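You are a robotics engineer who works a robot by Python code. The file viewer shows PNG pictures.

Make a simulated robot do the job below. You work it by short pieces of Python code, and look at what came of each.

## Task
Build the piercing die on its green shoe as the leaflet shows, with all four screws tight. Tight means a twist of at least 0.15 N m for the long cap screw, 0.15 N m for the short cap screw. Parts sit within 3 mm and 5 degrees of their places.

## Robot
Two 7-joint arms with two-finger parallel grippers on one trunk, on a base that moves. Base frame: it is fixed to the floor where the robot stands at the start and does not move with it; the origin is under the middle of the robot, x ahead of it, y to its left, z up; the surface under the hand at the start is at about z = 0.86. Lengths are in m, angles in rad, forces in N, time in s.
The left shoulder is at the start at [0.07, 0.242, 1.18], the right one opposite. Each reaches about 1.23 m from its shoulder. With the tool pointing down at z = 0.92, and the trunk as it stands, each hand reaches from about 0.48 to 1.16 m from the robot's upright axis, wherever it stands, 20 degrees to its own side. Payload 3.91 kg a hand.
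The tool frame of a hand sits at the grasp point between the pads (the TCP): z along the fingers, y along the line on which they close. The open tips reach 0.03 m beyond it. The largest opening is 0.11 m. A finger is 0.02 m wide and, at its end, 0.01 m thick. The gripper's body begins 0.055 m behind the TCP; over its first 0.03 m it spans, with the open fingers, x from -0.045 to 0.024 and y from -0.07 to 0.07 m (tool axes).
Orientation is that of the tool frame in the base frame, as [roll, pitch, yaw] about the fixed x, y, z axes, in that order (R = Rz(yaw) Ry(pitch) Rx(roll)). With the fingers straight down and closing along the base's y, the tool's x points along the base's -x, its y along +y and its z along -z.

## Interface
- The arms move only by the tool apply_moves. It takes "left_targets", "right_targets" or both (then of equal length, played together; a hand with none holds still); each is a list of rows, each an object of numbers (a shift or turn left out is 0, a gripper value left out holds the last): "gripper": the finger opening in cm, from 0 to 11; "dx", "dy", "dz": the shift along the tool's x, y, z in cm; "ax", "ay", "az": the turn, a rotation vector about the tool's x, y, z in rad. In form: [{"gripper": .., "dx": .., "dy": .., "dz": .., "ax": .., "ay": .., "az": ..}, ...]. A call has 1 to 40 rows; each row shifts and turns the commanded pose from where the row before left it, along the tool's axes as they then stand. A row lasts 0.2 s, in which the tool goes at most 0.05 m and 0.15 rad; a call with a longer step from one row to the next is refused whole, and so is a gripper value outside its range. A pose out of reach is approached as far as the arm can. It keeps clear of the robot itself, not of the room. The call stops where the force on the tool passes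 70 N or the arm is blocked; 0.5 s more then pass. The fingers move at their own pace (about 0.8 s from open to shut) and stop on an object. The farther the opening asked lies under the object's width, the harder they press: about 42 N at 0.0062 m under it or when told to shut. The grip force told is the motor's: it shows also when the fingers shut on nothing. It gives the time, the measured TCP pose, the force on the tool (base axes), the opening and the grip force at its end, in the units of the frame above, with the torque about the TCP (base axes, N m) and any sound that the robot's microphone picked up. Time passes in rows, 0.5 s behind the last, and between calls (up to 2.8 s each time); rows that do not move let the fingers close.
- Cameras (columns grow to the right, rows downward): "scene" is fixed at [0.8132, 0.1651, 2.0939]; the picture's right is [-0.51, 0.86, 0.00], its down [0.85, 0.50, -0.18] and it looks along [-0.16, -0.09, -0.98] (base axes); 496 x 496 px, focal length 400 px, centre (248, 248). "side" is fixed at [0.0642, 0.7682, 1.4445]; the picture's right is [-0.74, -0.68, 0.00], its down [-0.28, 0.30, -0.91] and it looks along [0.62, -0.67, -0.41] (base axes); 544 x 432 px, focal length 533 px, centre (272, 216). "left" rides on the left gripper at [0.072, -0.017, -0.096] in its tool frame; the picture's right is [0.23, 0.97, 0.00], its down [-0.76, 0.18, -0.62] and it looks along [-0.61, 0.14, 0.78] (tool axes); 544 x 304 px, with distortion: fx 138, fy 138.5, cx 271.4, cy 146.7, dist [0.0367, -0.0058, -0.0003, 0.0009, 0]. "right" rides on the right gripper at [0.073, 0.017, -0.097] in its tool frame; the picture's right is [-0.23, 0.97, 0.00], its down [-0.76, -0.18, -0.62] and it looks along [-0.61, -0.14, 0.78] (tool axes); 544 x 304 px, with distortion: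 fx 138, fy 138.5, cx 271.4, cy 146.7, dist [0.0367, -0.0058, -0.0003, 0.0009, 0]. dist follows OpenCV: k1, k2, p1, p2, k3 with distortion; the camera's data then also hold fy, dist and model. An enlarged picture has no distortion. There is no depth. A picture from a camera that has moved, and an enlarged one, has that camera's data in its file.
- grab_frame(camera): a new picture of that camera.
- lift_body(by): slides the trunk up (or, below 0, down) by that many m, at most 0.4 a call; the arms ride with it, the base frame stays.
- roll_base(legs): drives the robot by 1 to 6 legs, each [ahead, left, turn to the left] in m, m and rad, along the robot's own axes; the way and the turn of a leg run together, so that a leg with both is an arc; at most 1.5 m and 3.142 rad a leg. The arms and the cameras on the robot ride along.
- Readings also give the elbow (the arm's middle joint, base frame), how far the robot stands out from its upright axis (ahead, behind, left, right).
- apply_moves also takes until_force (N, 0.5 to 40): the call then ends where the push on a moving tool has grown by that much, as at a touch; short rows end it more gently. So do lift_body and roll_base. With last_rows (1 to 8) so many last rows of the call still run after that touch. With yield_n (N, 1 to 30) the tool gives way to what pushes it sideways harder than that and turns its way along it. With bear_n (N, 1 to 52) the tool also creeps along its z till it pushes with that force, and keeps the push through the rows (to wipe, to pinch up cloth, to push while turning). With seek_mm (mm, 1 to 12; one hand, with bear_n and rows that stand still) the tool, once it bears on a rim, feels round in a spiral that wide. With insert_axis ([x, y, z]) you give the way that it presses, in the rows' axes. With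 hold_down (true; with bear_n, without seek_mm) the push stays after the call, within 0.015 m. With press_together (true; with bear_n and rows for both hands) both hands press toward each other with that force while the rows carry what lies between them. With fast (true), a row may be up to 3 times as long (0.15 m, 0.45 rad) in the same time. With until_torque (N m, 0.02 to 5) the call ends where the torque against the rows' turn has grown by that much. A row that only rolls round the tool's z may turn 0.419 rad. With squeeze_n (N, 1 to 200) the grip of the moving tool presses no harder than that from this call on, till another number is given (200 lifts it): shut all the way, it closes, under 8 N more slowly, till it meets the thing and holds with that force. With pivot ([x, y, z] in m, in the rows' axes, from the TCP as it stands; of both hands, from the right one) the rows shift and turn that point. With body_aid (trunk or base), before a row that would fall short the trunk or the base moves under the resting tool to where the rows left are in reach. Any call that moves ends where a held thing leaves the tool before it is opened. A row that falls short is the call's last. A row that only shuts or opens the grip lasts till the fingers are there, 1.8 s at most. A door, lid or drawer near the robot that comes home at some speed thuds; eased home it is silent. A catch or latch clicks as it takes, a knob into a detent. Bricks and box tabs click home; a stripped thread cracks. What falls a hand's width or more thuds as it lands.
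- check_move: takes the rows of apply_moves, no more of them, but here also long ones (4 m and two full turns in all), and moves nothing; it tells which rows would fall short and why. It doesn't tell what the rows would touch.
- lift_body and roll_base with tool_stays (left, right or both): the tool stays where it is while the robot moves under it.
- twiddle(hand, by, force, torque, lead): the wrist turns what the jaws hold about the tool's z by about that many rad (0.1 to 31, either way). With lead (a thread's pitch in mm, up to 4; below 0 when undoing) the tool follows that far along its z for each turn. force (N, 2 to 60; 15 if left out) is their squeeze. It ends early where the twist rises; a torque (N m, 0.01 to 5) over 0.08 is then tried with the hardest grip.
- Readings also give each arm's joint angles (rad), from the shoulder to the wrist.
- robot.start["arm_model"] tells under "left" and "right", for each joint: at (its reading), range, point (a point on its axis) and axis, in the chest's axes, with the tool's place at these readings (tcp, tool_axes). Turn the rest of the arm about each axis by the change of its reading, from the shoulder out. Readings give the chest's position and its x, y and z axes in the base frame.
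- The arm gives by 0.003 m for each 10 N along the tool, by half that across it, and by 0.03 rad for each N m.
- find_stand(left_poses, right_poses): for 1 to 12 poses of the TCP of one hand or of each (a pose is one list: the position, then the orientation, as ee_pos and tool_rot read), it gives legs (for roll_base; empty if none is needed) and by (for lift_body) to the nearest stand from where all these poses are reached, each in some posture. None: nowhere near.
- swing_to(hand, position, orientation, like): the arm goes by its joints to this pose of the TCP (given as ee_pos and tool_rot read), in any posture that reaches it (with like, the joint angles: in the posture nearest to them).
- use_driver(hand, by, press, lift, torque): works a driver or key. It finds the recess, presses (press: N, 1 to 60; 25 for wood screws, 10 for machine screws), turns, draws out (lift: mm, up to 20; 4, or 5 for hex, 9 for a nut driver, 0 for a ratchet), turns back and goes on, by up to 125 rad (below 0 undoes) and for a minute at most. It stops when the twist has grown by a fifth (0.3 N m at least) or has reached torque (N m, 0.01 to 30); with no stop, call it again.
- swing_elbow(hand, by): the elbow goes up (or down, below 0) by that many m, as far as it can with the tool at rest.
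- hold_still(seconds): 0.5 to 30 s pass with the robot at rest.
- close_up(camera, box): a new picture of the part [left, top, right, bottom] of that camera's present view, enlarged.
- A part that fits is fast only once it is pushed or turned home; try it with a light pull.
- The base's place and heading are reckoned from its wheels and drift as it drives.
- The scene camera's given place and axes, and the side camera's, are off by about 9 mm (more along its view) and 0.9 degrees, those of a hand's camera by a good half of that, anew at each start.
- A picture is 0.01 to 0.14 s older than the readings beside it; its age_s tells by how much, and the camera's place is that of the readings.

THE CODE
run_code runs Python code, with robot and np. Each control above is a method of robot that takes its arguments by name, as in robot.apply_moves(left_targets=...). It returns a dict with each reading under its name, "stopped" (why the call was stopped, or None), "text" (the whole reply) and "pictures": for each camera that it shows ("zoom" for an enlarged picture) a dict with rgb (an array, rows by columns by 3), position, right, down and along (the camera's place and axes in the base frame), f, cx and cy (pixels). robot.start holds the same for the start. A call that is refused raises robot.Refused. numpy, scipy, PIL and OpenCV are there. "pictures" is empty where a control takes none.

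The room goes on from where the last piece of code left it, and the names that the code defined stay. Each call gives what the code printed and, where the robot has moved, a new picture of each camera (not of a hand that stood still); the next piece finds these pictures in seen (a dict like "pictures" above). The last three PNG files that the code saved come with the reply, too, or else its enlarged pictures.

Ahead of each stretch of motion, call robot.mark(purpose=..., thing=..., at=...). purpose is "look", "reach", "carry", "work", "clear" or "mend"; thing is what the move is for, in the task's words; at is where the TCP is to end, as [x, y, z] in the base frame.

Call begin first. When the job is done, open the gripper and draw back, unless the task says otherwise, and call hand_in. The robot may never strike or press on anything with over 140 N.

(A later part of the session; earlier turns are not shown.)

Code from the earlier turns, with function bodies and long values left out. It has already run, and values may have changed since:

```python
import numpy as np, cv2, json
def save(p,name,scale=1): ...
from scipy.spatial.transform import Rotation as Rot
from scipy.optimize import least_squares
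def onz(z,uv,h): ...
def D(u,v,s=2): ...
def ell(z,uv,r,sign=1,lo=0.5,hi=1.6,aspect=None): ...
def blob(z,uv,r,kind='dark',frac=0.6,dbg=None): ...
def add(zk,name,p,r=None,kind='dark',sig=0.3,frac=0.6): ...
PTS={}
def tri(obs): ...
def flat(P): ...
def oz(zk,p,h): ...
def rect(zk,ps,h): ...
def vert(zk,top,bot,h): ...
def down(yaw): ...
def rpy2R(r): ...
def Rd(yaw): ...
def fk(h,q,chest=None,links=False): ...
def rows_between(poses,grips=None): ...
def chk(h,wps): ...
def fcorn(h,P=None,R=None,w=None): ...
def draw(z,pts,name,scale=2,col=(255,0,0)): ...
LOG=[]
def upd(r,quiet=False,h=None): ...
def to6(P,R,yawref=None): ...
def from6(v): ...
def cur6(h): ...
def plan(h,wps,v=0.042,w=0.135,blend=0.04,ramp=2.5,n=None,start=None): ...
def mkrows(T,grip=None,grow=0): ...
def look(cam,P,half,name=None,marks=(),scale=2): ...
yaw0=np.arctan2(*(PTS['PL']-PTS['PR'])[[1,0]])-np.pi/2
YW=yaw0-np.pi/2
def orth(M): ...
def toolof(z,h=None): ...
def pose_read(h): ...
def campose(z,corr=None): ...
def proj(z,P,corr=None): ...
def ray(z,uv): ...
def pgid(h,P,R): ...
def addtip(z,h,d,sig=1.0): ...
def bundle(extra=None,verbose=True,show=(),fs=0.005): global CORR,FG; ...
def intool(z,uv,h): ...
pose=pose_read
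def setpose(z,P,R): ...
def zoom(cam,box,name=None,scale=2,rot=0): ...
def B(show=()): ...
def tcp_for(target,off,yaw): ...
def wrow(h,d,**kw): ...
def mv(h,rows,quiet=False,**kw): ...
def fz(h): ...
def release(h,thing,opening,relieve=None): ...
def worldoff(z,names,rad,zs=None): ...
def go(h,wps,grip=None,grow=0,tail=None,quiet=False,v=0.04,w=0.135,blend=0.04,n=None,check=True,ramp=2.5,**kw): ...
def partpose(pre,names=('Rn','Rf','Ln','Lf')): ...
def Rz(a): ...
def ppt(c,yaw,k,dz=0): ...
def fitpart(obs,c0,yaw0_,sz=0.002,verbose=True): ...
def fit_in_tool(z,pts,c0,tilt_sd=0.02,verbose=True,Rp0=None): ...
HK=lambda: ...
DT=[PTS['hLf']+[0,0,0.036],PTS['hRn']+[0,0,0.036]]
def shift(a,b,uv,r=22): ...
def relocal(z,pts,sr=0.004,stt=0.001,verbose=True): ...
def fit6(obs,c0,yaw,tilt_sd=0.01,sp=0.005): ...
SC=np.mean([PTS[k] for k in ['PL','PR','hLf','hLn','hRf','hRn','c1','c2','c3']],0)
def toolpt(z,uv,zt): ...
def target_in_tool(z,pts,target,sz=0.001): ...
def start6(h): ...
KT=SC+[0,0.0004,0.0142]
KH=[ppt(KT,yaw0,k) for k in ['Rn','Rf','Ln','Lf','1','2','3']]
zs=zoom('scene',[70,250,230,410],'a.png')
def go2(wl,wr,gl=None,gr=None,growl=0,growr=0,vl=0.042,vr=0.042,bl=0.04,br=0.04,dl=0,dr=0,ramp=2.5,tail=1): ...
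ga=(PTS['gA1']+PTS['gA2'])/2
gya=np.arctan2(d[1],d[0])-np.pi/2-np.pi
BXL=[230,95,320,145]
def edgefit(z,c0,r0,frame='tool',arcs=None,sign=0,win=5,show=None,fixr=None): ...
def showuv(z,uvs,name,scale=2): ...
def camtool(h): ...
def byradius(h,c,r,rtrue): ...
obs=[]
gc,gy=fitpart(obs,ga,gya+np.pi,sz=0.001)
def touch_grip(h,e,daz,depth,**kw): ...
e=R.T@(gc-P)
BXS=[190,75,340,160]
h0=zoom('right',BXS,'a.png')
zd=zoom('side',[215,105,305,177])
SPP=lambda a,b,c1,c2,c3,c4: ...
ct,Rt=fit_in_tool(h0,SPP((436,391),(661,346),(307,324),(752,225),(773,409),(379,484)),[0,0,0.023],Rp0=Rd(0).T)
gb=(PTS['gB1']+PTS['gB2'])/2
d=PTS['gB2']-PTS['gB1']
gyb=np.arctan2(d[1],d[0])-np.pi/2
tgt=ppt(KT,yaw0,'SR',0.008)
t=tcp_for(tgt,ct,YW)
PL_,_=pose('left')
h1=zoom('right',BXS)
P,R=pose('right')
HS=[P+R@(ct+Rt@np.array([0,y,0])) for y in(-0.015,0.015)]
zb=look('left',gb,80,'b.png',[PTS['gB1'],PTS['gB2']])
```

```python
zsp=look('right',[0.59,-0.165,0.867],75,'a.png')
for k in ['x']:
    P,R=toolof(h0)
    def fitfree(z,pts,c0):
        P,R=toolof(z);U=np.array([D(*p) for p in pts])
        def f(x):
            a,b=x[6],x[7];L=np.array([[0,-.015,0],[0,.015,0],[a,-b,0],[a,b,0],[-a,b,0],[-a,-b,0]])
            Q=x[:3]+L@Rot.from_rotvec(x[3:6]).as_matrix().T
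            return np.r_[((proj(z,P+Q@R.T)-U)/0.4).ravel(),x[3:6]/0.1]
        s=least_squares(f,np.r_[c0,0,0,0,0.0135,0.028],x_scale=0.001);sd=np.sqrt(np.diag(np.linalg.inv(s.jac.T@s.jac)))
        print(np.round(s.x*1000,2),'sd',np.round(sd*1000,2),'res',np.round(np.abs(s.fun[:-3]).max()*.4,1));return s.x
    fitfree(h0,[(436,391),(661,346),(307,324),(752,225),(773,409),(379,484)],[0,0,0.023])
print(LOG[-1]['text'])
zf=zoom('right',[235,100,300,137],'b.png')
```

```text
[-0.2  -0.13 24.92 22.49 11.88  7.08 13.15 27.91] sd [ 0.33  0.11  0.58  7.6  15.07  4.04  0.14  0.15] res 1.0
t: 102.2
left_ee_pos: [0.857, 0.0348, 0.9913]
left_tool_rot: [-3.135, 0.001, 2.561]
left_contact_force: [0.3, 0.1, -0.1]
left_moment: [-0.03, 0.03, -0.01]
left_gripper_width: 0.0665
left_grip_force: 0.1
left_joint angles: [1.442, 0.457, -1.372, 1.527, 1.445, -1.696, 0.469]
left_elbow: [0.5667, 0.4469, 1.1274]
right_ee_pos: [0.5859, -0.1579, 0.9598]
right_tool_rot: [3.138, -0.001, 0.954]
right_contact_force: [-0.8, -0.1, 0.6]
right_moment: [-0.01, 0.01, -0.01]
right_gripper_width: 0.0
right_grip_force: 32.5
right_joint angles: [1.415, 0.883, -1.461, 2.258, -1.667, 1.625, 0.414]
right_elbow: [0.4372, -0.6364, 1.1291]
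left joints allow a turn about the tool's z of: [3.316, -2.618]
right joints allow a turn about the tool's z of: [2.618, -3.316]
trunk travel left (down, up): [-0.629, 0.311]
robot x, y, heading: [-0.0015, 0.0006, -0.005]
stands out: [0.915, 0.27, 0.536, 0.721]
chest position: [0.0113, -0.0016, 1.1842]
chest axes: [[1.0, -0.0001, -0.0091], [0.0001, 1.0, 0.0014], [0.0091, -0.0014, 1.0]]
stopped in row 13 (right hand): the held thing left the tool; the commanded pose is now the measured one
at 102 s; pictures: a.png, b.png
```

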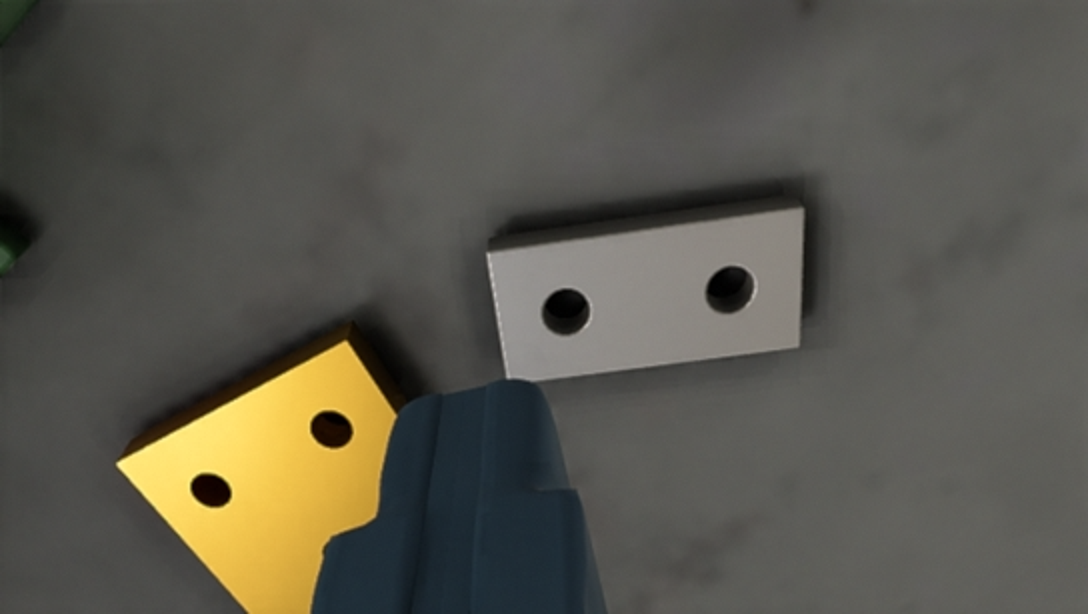

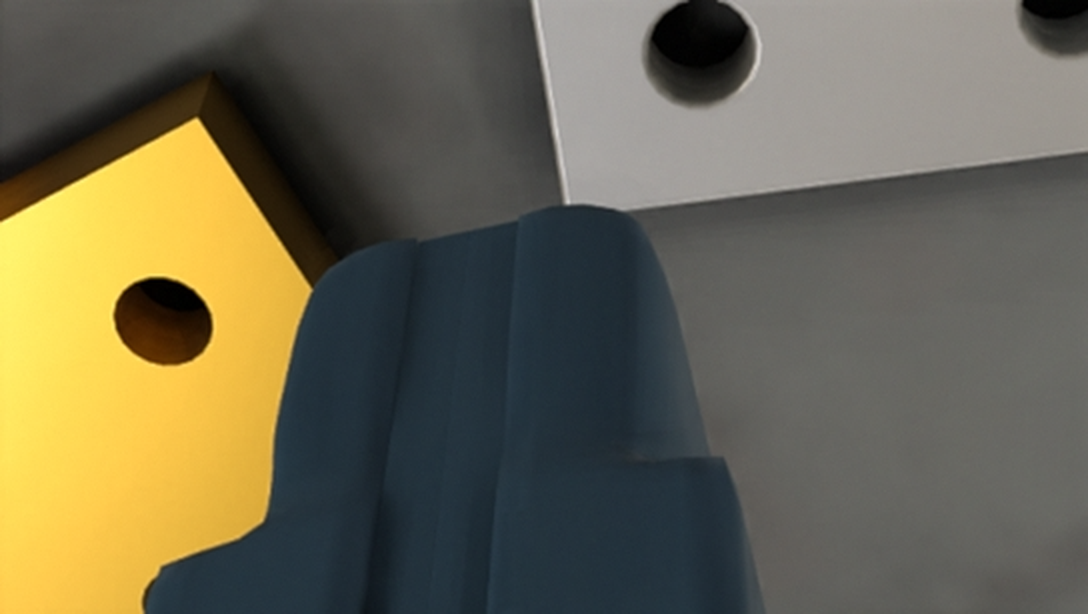

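```python
obs=[]
for k,p in [('a',(566,311)),('b',(731,289))]:
    c,ax,an=blob(zsp,D(*p),13,frac=0.7);obs.append((zsp,k,c))
a,b=[onz(zsp,o[2],0.867) for o in obs];d=b-a
gc,gy=fitpart(obs,(a+b)/2,np.arctan2(d[1],d[0])-np.pi/2,sz=0.001)
print('long axis deg',np.degrees(gy)+90)
yc,yy=partpose('y');print(yc,yy,'yellow holes now',onz(zsp,D(331,428),0.8695)-PTS['yLf'],onz(zsp,D(210,490),0.8695)-PTS['yLn'])
for cx in(-.0278,.0278):
  for cy in(-.062,.062): print(Rz(gy).T@(ppt(yc,yy,(cx,cy))-gc))
print(cur6('right'))
```

```text
fit [ 0.602  -0.1805  0.867  -2.275 ] d mm [-0.   -0.   -0.01] dyaw -0.0 res [0. 0.]
long axis deg -40.34903085730156
[ 0.5128 -0.1909  0.8695] -0.357204043281794 yellow holes now [-0.0002 -0.0004  0.    ] [-0.0004 -0.0004 -0.    ]
[ 0.1334 -0.0663  0.0025]
[ 0.0168 -0.1085  0.0025]
[ 0.1145 -0.014   0.0025]
[-0.0021 -0.0562  0.0025]
[ 0.5859 -0.1579  0.9598 -2.1876  0.0036  0.001 ]
at 102 s; pictures: none, as the robot has not moved
```

```python
yh=gy+np.pi/2   # hand yaw for the grip across the width
robot.mark(purpose='mend',thing='first spacer',at=[gc[0],gc[1],0.89])
go('right',[[gc[0],gc[1],0.94,yh-0.2],[gc[0],gc[1],0.907,yh]],blend=0.015,grip=3.9,v=0.02,tail=[{}])
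zb=look('right',gc,70,'a.png',[ppt(gc,gy,'a'),ppt(gc,gy,'b')])
obs=[]
for k in 'ab':
    c,ax,an=blob(zb,proj(zb,ppt(gc,gy,k)),17,frac=0.7);obs.append((zb,k,c));print(c*2,ax)
gc2,gy2=fitpart(obs,gc,gy,sz=0.0007)
P,R=pose('right');print(R.T@(gc2-P))
```

```text
t: 105.4 | right_ee_pos: [0.6034, -0.1807, 0.9055] | right_tool_rot: [3.141, 0.001, 2.438] | right_contact_force: [-0.1, -0.7, -0.4] | right_moment: [-0.04, -0.02, -0.03] | right_gripper_width: 0.039 | right_grip_force: 0.1 | right joints allow a turn about the tool's z of: [4.189, -1.745]
  rows 14 err [ 1.4 -0.2 -1.5  0.6  0.6 -1. ]
[514.4526 187.3249] [34.4864 36.77  ]
[572.7673 392.4399] [26.5138 32.2688]
fit [ 0.6019 -0.1802  0.8671 -2.2749] d mm [-0.03  0.31  0.07] dyaw 0.0001 res [0. 0.]
[ 0.0015 -0.0006  0.0384]
at 105 s; pictures: scene, right, side, a.png
```

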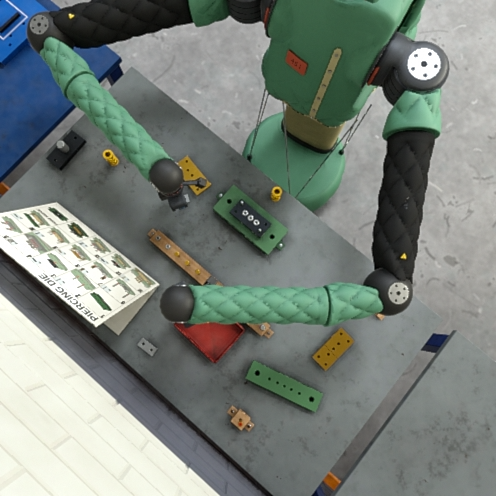

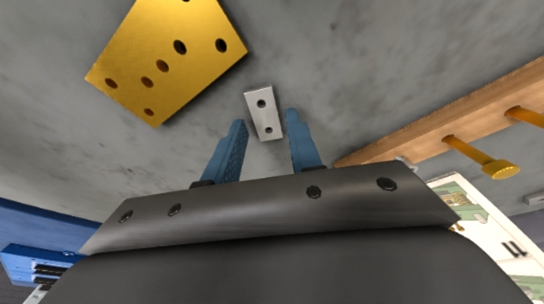

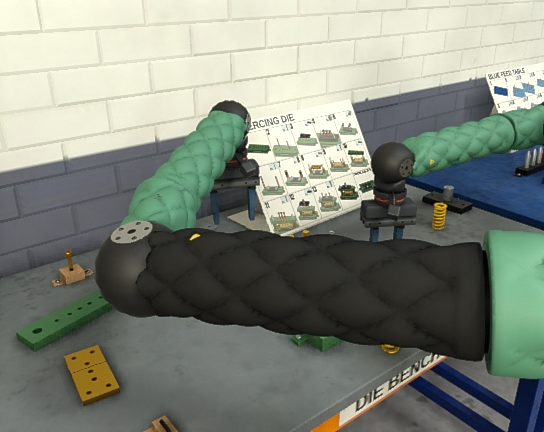

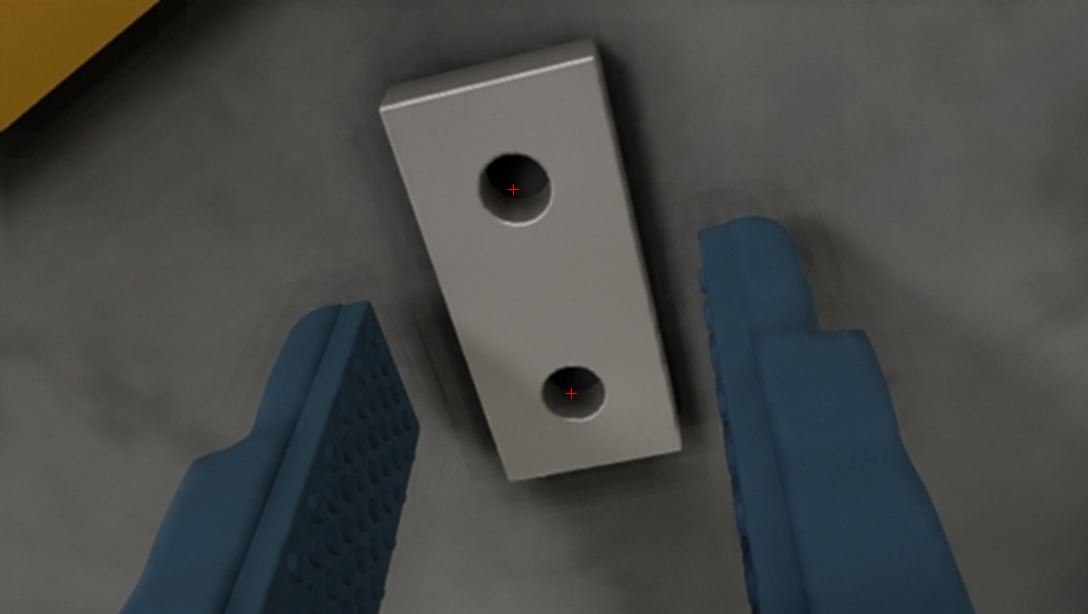

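```python
e=R.T@(gc2-P)
touch_grip('right',e,0,e[2]+0.008-0.0305,squeeze_n=15)
BXS=[195,75,335,154]
h0=zoom('right',BXS,'a.png')
r=mv('right',[dict(dz=-0.3),dict(dz=-0.5),dict(dz=-0.3),{},{},{}])
h1=zoom('right',BXS,'b.png')
def holes(z,guess,r): return [blob(z,D(*g),rr,frac=0.7)[0]*2 for g,rr in zip(guess,r)]
P,R=pose('right');G=[proj(h1,P+R@np.array([x,0,0.024]))*2 for x in(0.015,-0.015)]
print(holes(h0,G,[20,17]),holes(h1,G,[20,17]))
```

```text
t: 108.8 | right_ee_pos: [0.6028, -0.1791, 0.8905] | right_tool_rot: [-3.139, 0.001, 2.434] | right_contact_force: [0.6, 0.0, -0.1] | right_moment: [0.03, -0.01, -0.05] | right_gripper_width: 0.0255 | right_grip_force: 12.2 | right joints allow a turn about the tool's z of: [4.189, -1.745] | a touch in row 6; it went on from row 9
t: 110.1 | right_ee_pos: [0.6024, -0.1789, 0.9017] | right_tool_rot: [-3.141, -0.001, 2.434] | right_contact_force: [0.1, 0.1, -0.4] | right_mean force: [-0.08, 0.1, -0.46] | right_moment: [-0.01, -0.03, -0.02] | right_gripper_width: 0.0255 | right_grip_force: 12.5 | right joints allow a turn about the tool's z of: [4.189, -1.745]
[array([514.4523, 287.253 ]), array([576.5907, 499.3985])] [array([514.3241, 287.1524]), array([576.5831, 499.4617])]
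at 110 s; pictures: scene, right, side, a.png, b.png
```

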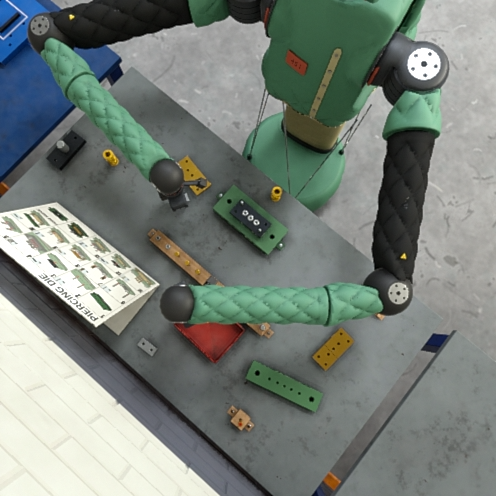

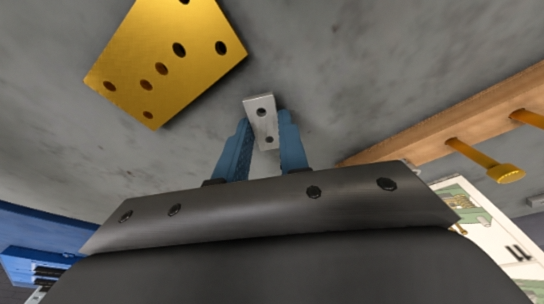

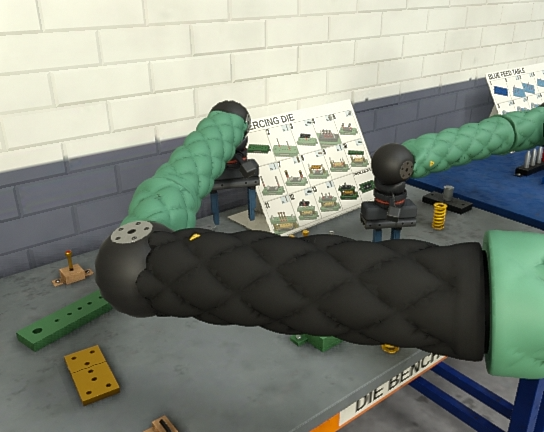

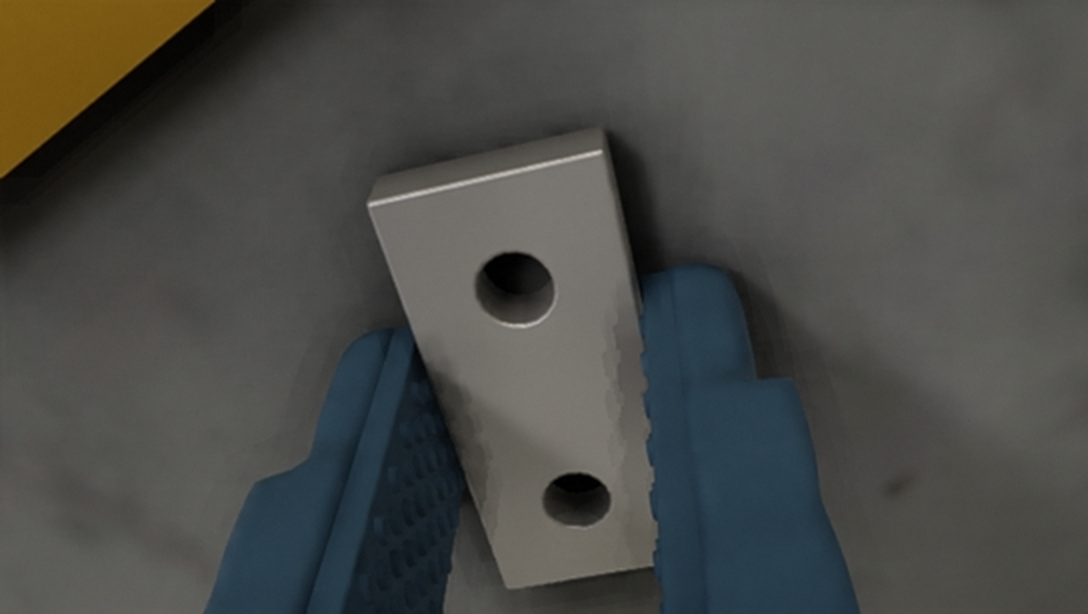

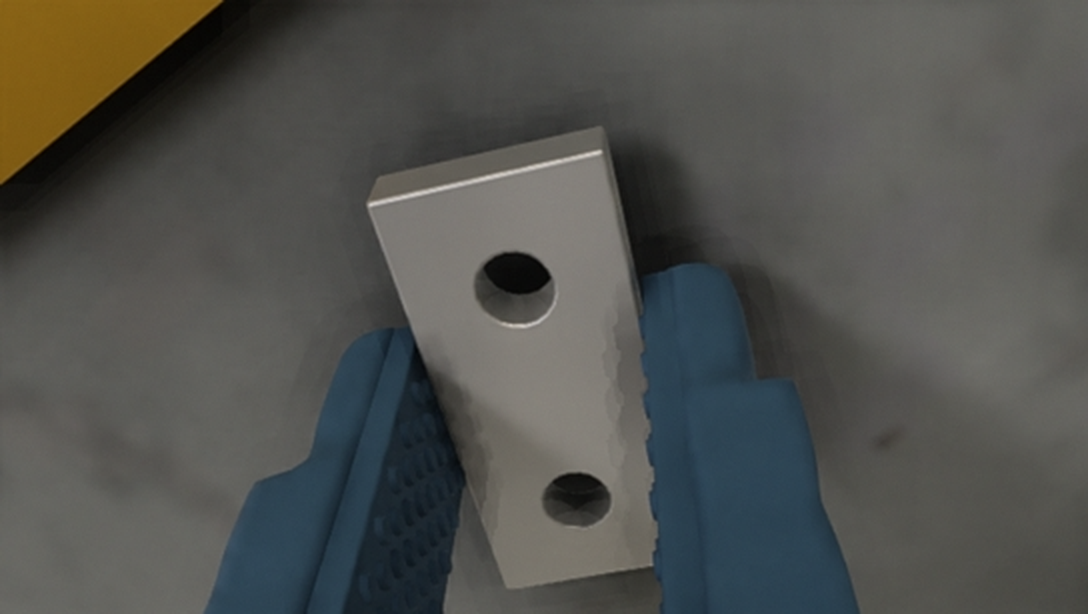

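```python
ct,Rt=fit_in_tool(h1,{'b':(514.4,287.2),'a':(576.6,499.4),(-0.013,0.028):(368,205),(0.013,0.028):(605,149),(-0.013,-0.028):(507,588)},[0,0,0.024],tilt_sd=0.01)
tgt=ppt(KT,yaw0,'SR',0.008);t=tcp_for(tgt,ct,yaw0);print(t)
robot.mark(purpose='carry',thing='first spacer',at=[float(x) for x in t])
go('right',[[0.585,-0.125,0.912,yaw0]],v=0.015,w=0.1,ramp=3)
h2=zoom('right',BXS,'b.png');print(holes(h2,G,[20,17]))
```

```text
in tool [-1.06 -0.36 25.1   6.81 -1.49  5.44] res [0.9 0.6 0.8 0.5 0.3]
[ 0.5348 -0.003   0.9348]
t: 112.0 | right_ee_pos: [0.5839, -0.1267, 0.913] | right_tool_rot: [-3.141, 0.0, 2.97] | right_contact_force: [0.1, 0.3, 0.1] | right_moment: [-0.04, 0.01, 0.0] | right_gripper_width: 0.0255 | right_grip_force: 12.7 | right joints allow a turn about the tool's z of: [4.538, -1.396]
  rows 8 err [-1.1 -1.7  1.  -2.8 -0.6  0. ]
[array([515.1963, 286.9616]), array([577.0265, 499.3929])]
at 112 s; pictures: scene, right, side, b.png
```

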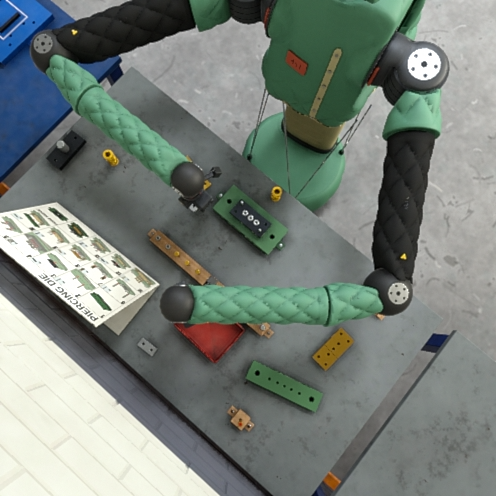

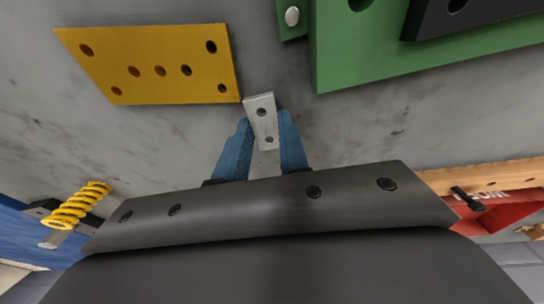

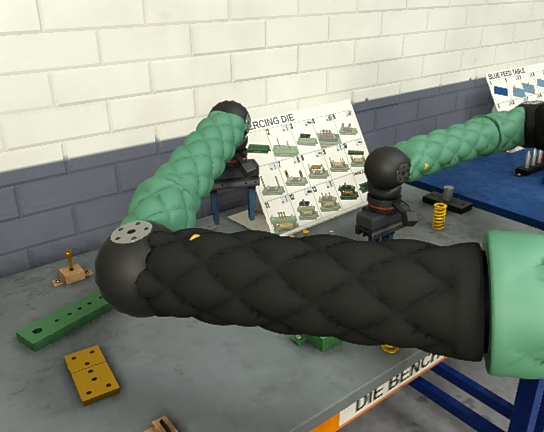

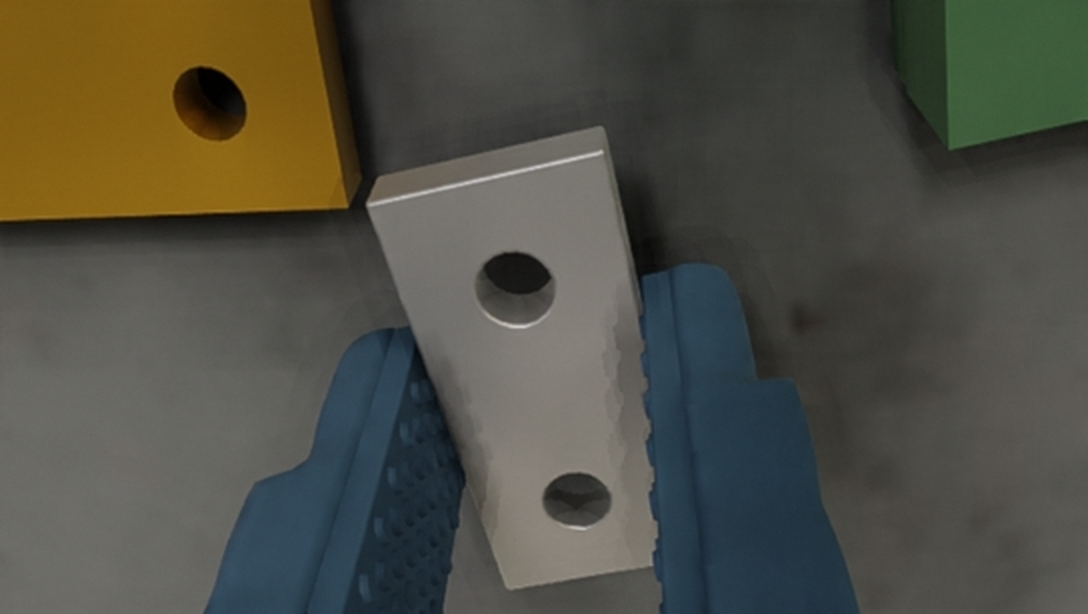

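```python
go('right',[[0.575,-0.112,0.95,yaw0],[t[0]+0.003,t[1]-0.012,0.969,yaw0],[t[0],t[1],t[2]+0.027,yaw0]],blend=[0.02,0.008],v=0.016,ramp=3,tail=[{}])
h2=zoom('right',BXS,'b.png');print(holes(h2,G,[20,17]))
P,R=pose('right');HS=[P+R@(ct+Rt@np.array([0,y,0])) for y in(-0.015,0.015)]
za=look('right',tgt+[-0.005,0.02,0.0],130,'a.png',KH+DT+HS+[PTS['PR']])
zs=look('scene',tgt,45,'c.png',KH+DT+HS)
```

```text
t: 115.8 | right_ee_pos: [0.5358, -0.0023, 0.9606] | right_tool_rot: [-3.141, 0.002, 2.977] | right_contact_force: [0.4, 0.3, -0.6] | right_moment: [-0.01, 0.02, -0.03] | right_gripper_width: 0.0255 | right_grip_force: 12.5 | right joints allow a turn about the tool's z of: [4.363, -1.571]
  rows 13 err [ 1.   0.7 -1.2  4.2 -0.6 -2. ]
[array([514.8514, 286.7802]), array([576.95  , 499.4697])]
at 116 s; pictures: scene, right, side, b.png, a.png, c.png
```

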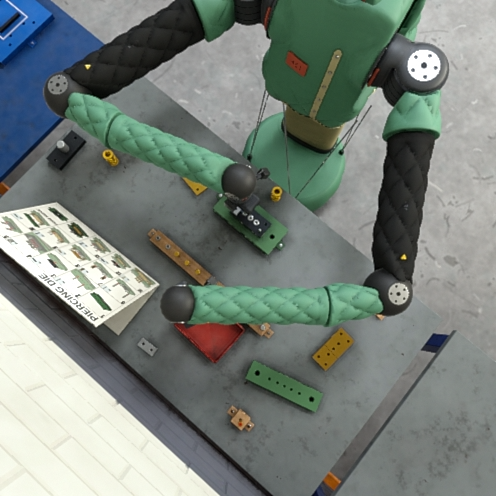

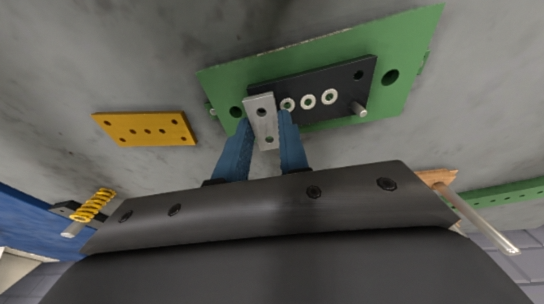

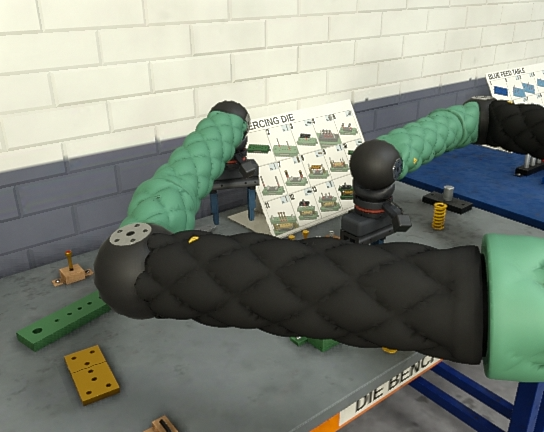

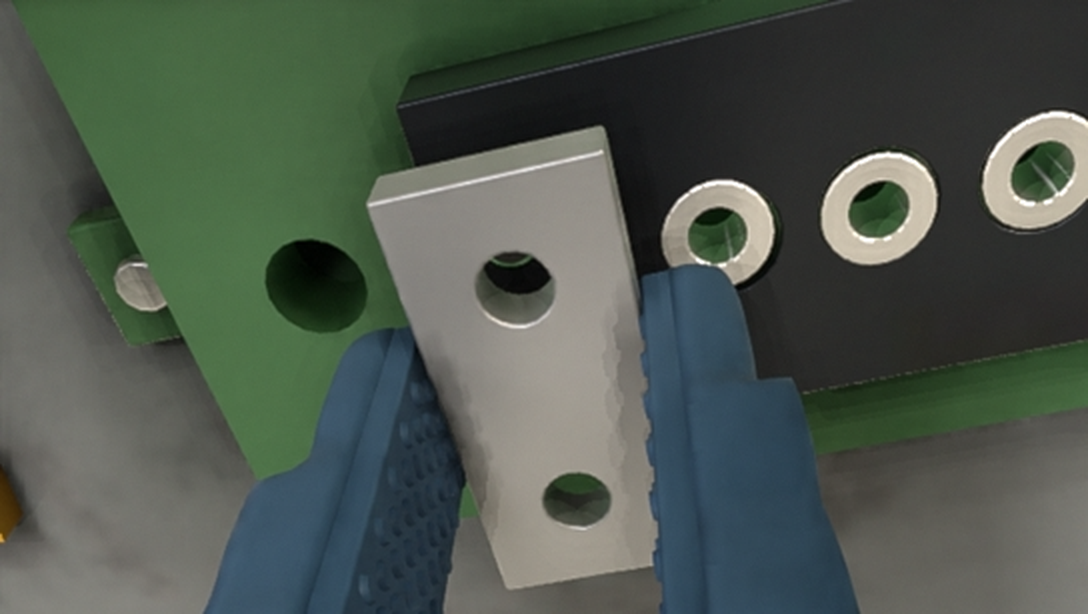

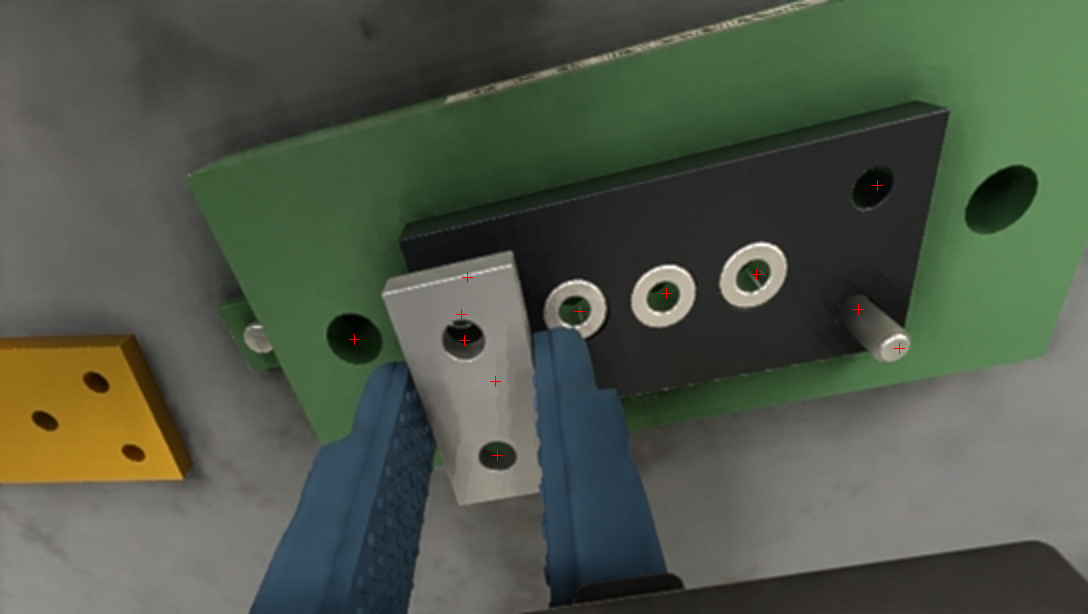

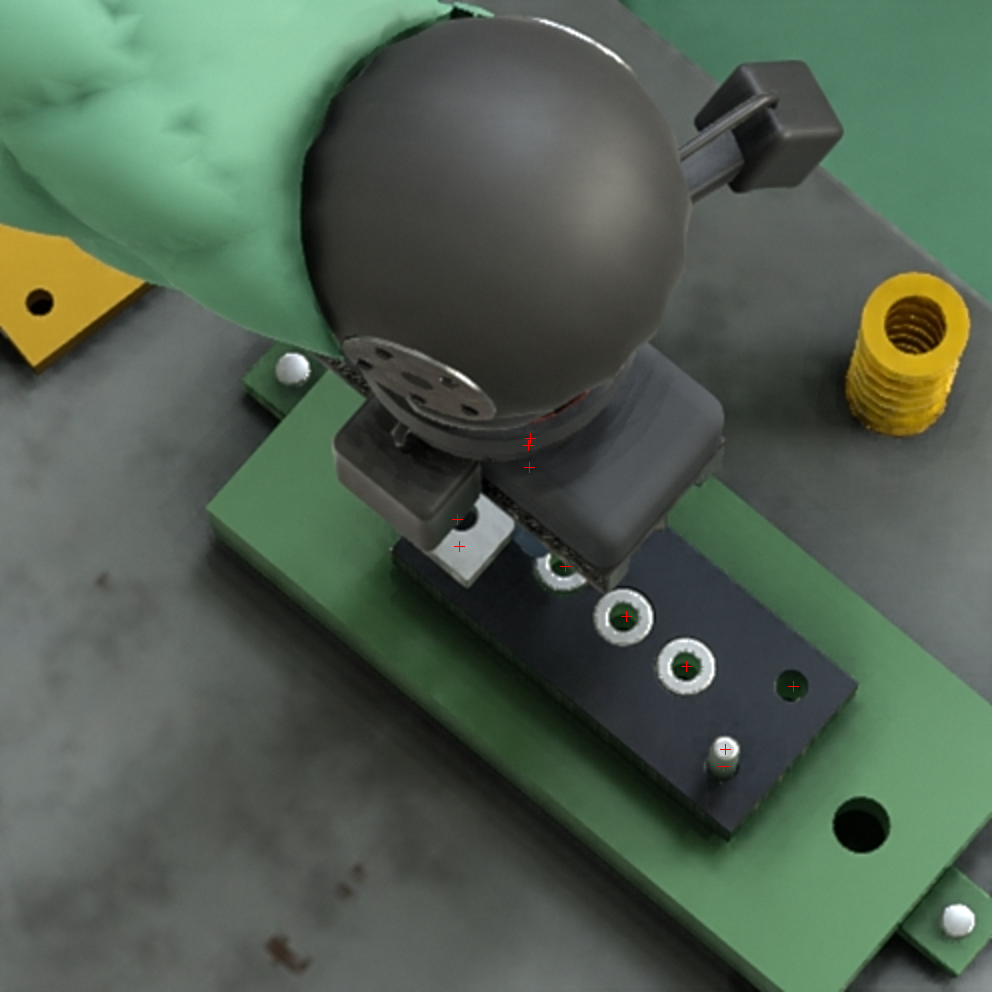

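```python
tt,Pv,Rv=target_in_tool(za,[(PTS['PR'],(354,338.5)),(PTS['PL'],(1001,199)),(ppt(KT,yaw0,'Ln'),(872,188))],DT[1])
hb=ct+Rt@np.array([0,0.015,-0.008]);print('dowel top in tool',tt,'hole bottom',hb,'seen',toolpt(h2,D(511,266),tt[2]+0.001)+[0.0038,0.0005,0])
yv=to6(Pv,Rv)[3];print('yaw',yv,yaw0)
e=tt-hb;print(e)
```

```text
relocal right [-1.51 -2.33 -1.74  0.95 -0.08 -1.04] res [0.3 0.7 1.1]
dowel top in tool [ 0.0144 -0.0021  0.038 ] hole bottom [ 0.0139 -0.0003  0.0331] seen [ 0.0147 -0.0022  0.039 ]
yaw -0.1646837966426894 -0.168781491434582
[ 0.0004 -0.0018  0.0049]
at 116 s; pictures: none, as the robot has not moved
```

```python
rows=[dict(dx=0.05,dy=-0.18,dz=0.1),dict(dz=0.2),dict(dz=0.25),dict(dz=0.25)]+[dict(dz=0.5)]*3+[dict(dz=0.2)]*4
P0=pose('right')[0]
r=mv('right',rows,until_force=3)
P,R=pose('right');print('went',P-P0)
h2=zoom('right',BXS,'b.png')
```

```text
t: 117.8 | right_ee_pos: [0.5332, -0.0054, 0.9442] | right_tool_rot: [-3.141, 0.002, 2.979] | right_contact_force: [0.0, -0.5, -1.0] | right_moment: [0.0, 0.01, 0.01] | right_gripper_width: 0.0255 | right_grip_force: 12.7 | right joints allow a turn about the tool's z of: [4.363, -1.571] | stopped in row 7 (right hand): the force on the tool changed by as much as was asked; the commanded pose now lies on the row's line, as far along as the tool got
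went [-0.0026 -0.0031 -0.0164]
at 118 s; pictures: scene, right, side, b.png
```

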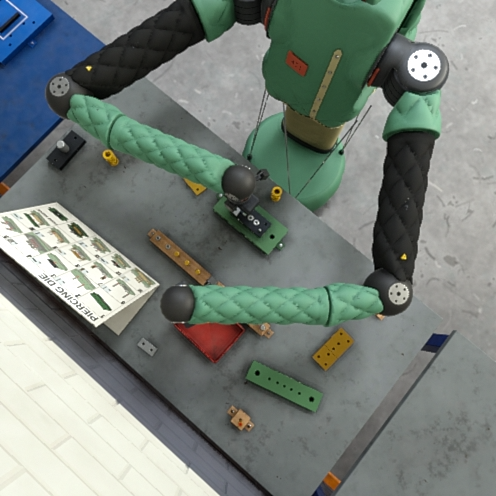

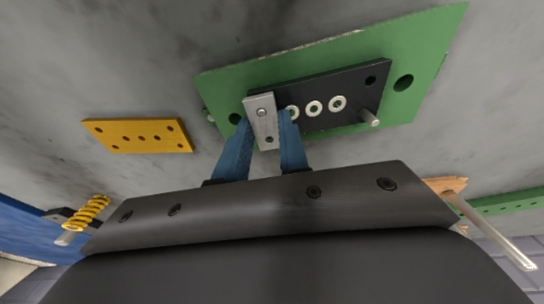

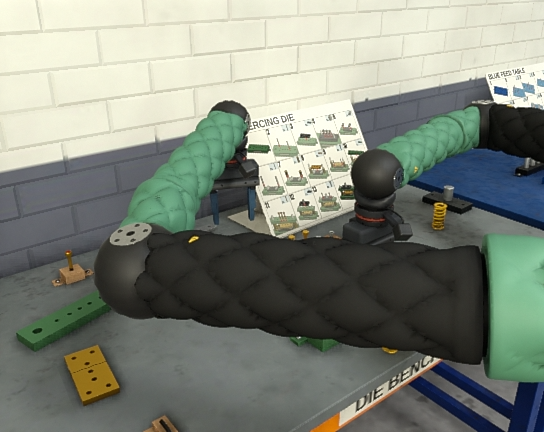

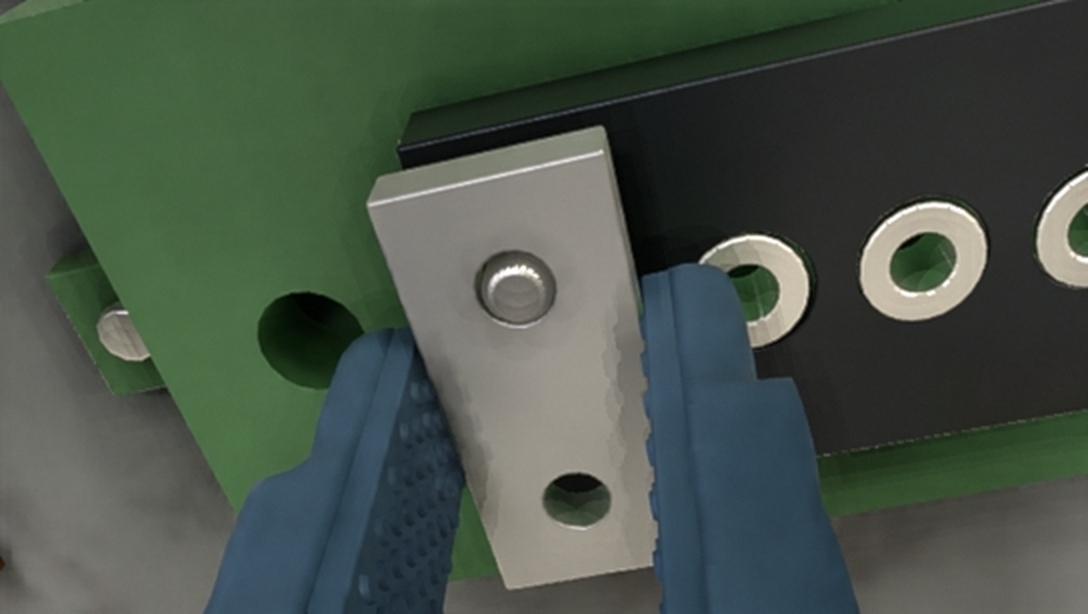

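```python
rows=[dict(dz=0.4),dict(dz=0.4)]+[dict(dz=0.2)]*5
P0=pose('right')[0]
r=mv('right',rows,until_force=5)
P,R=pose('right');print('went',P-P0)
h2=zoom('right',BXS,'b.png')
za=look('right',tgt+[-0.005,0.02,0.0],130,'a.png',KH+DT+[ppt(KT,yaw0,k,0.008) for k in('Rn','Rf')]+[PTS['PR']])
```

```text
t: 119.6 | right_ee_pos: [0.5331, -0.0053, 0.9314] | right_tool_rot: [-3.141, 0.003, 2.977] | right_contact_force: [1.5, 0.2, 1.2] | right_moment: [-0.02, -0.09, 0.01] | right_gripper_width: 0.0255 | right_grip_force: 12.3 | right joints allow a turn about the tool's z of: [4.363, -1.571] | stopped in row 7 (right hand): the force on the tool changed by as much as was asked; the commanded pose now lies on the row's line, as far along as the tool got
went [-0.0001  0.0001 -0.0128]
at 120 s; pictures: scene, right, side, b.png, a.png
```

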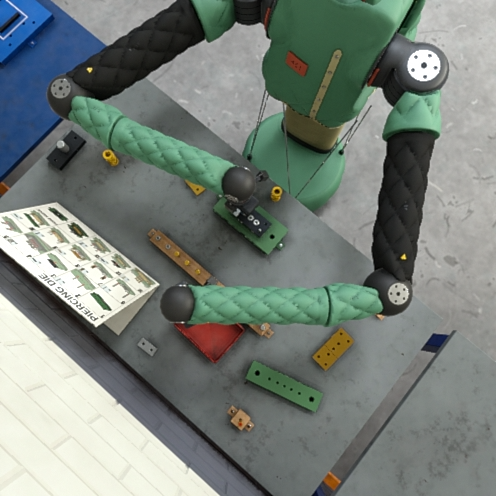

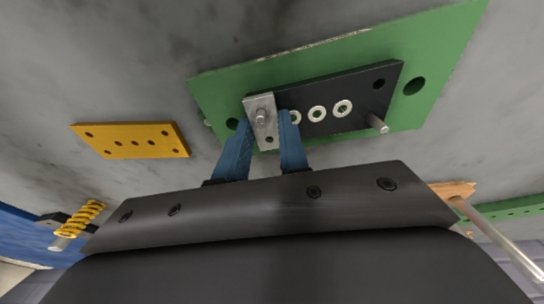

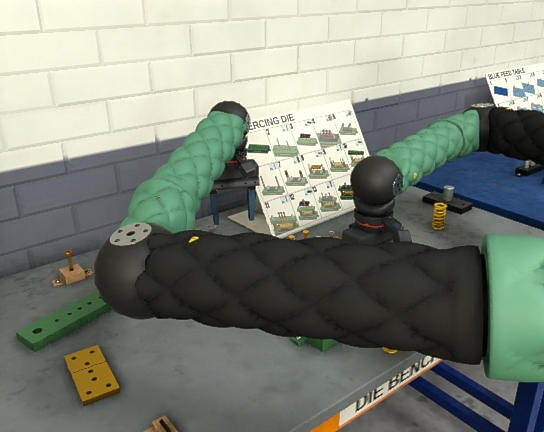

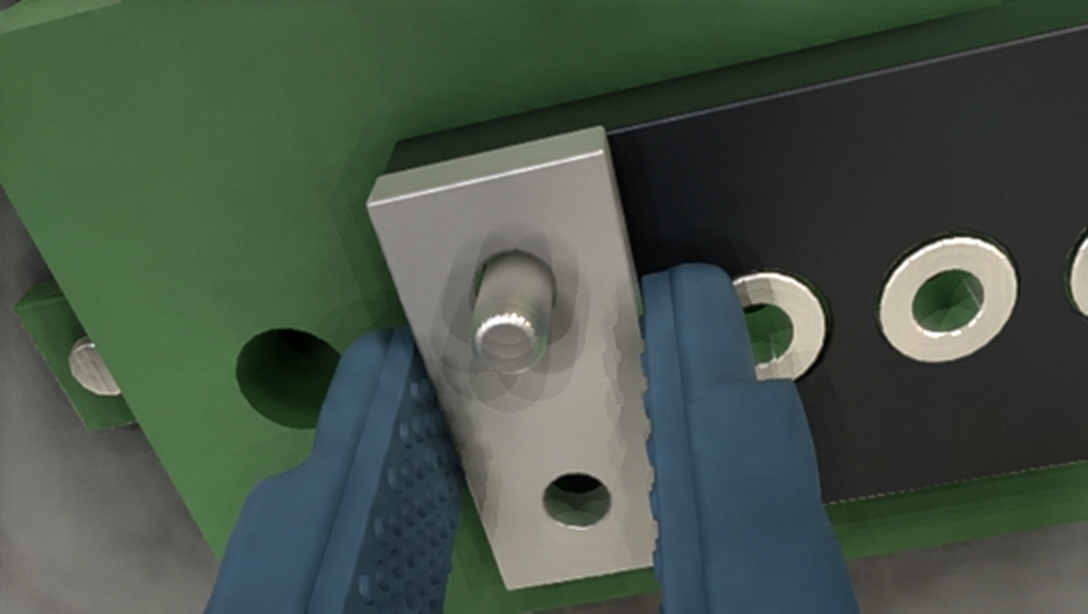

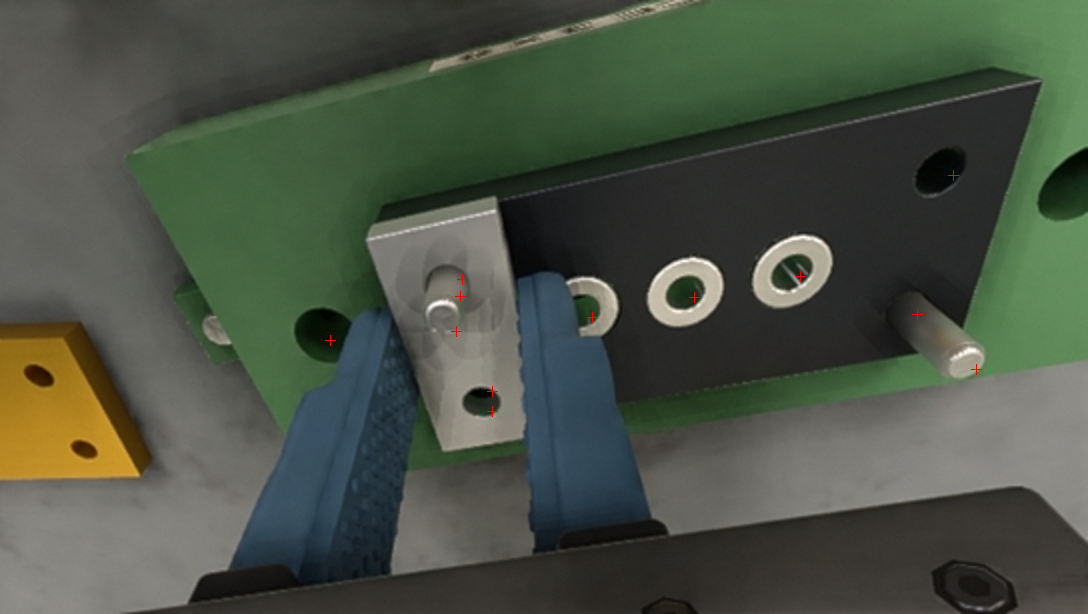

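```python
tt,Pv,Rv=target_in_tool(za,[(PTS['PR'],(325,335)),(ppt(KT,yaw0,'Ln'),(940,171)),(ppt(KT,yaw0,'2'),(685,291.5)),(ppt(KT,yaw0,'3'),(792,271))],PTS['hRf'],sz=0.002)
for y,k in[(0.015,'Rn'),(-0.015,'Rf')]:
    w=Pv+Rv@(ct+Rt@np.array([0,y,0]));print(k,Rz(yaw0).T@(w-ppt(SC,yaw0,k))*1000)
```

```text
relocal right [-0.    1.9  -0.41  1.4   1.41 -0.87] res [0.1 0.3 0.1 0.7]
Rn [-0.3663 -0.6356 20.3371]
Rf [-0.3666 -0.6279 20.4809]
at 120 s; pictures: none, as the robot has not moved
```

```python
robot.mark(purpose='clear',thing='first spacer',at=[0.533,-0.005,0.932])
mv('right',[dict(az=-0.012,dz=-0.03),dict(gripper=3.8)],pivot=[0.014,0,0.03],quiet=True)
P,R=pose('right');p=PTS['sp1'];print(p)
yb=gyb-np.pi/2
robot.mark(purpose='reach',thing='second spacer',at=[gb[0],gb[1],0.89])
go2([[1.0,0.0,0.975,yb+0.1],[gb[0],gb[1],0.94,yb],[gb[0],gb[1],0.908,yb]],
    [[P[0],P[1],1.0,yaw0],[p[0],p[1],1.0,YW],[p[0],p[1],0.959,YW]],gl=3.9,gr=4.4,growr=4,bl=[0.03,0.015],br=0.03,vl=0.025,vr=0.04)
zb=look('left',gb,70,'b.png',[PTS['gB1'],PTS['gB2']])
za=look('right',p,70,'a.png',[p])
zs=look('scene',SC,42,'c.png',KH+DT+[ppt(KT,yaw0,k,0.008) for k in('Rn','Rf')])
```

```text
[ 0.601  -0.4344  0.9191]
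t: 124.9 | left_ee_pos: [1.0303, -0.0257, 0.909] | left_tool_rot: [-3.137, 0.002, 1.47] | left_contact_force: [0.0, 0.3, 0.2] | left_moment: [-0.02, 0.0, 0.06] | left_gripper_width: 0.0392 | left_grip_force: 0.0 | right_ee_pos: [0.603, -0.4356, 0.9623] | right_tool_rot: [3.138, 0.005, 1.406] | right_contact_force: [-0.5, -0.4, -0.3] | right_moment: [-0.02, 0.01, 0.05] | right_gripper_width: 0.0435 | right_grip_force: 0.1 | left joints allow a turn about the tool's z of: [1.92, -4.014] | right joints allow a turn about the tool's z of: [3.491, -2.269]
  rows 17 errL [-1.9 -2.2  1.  -1.1 -4.6 -2. ] errR [ 2.  -1.2  3.3  4.   3.6 -5. ]
at 125 s; pictures: scene, right, left, side, b.png, a.png, c.png
```

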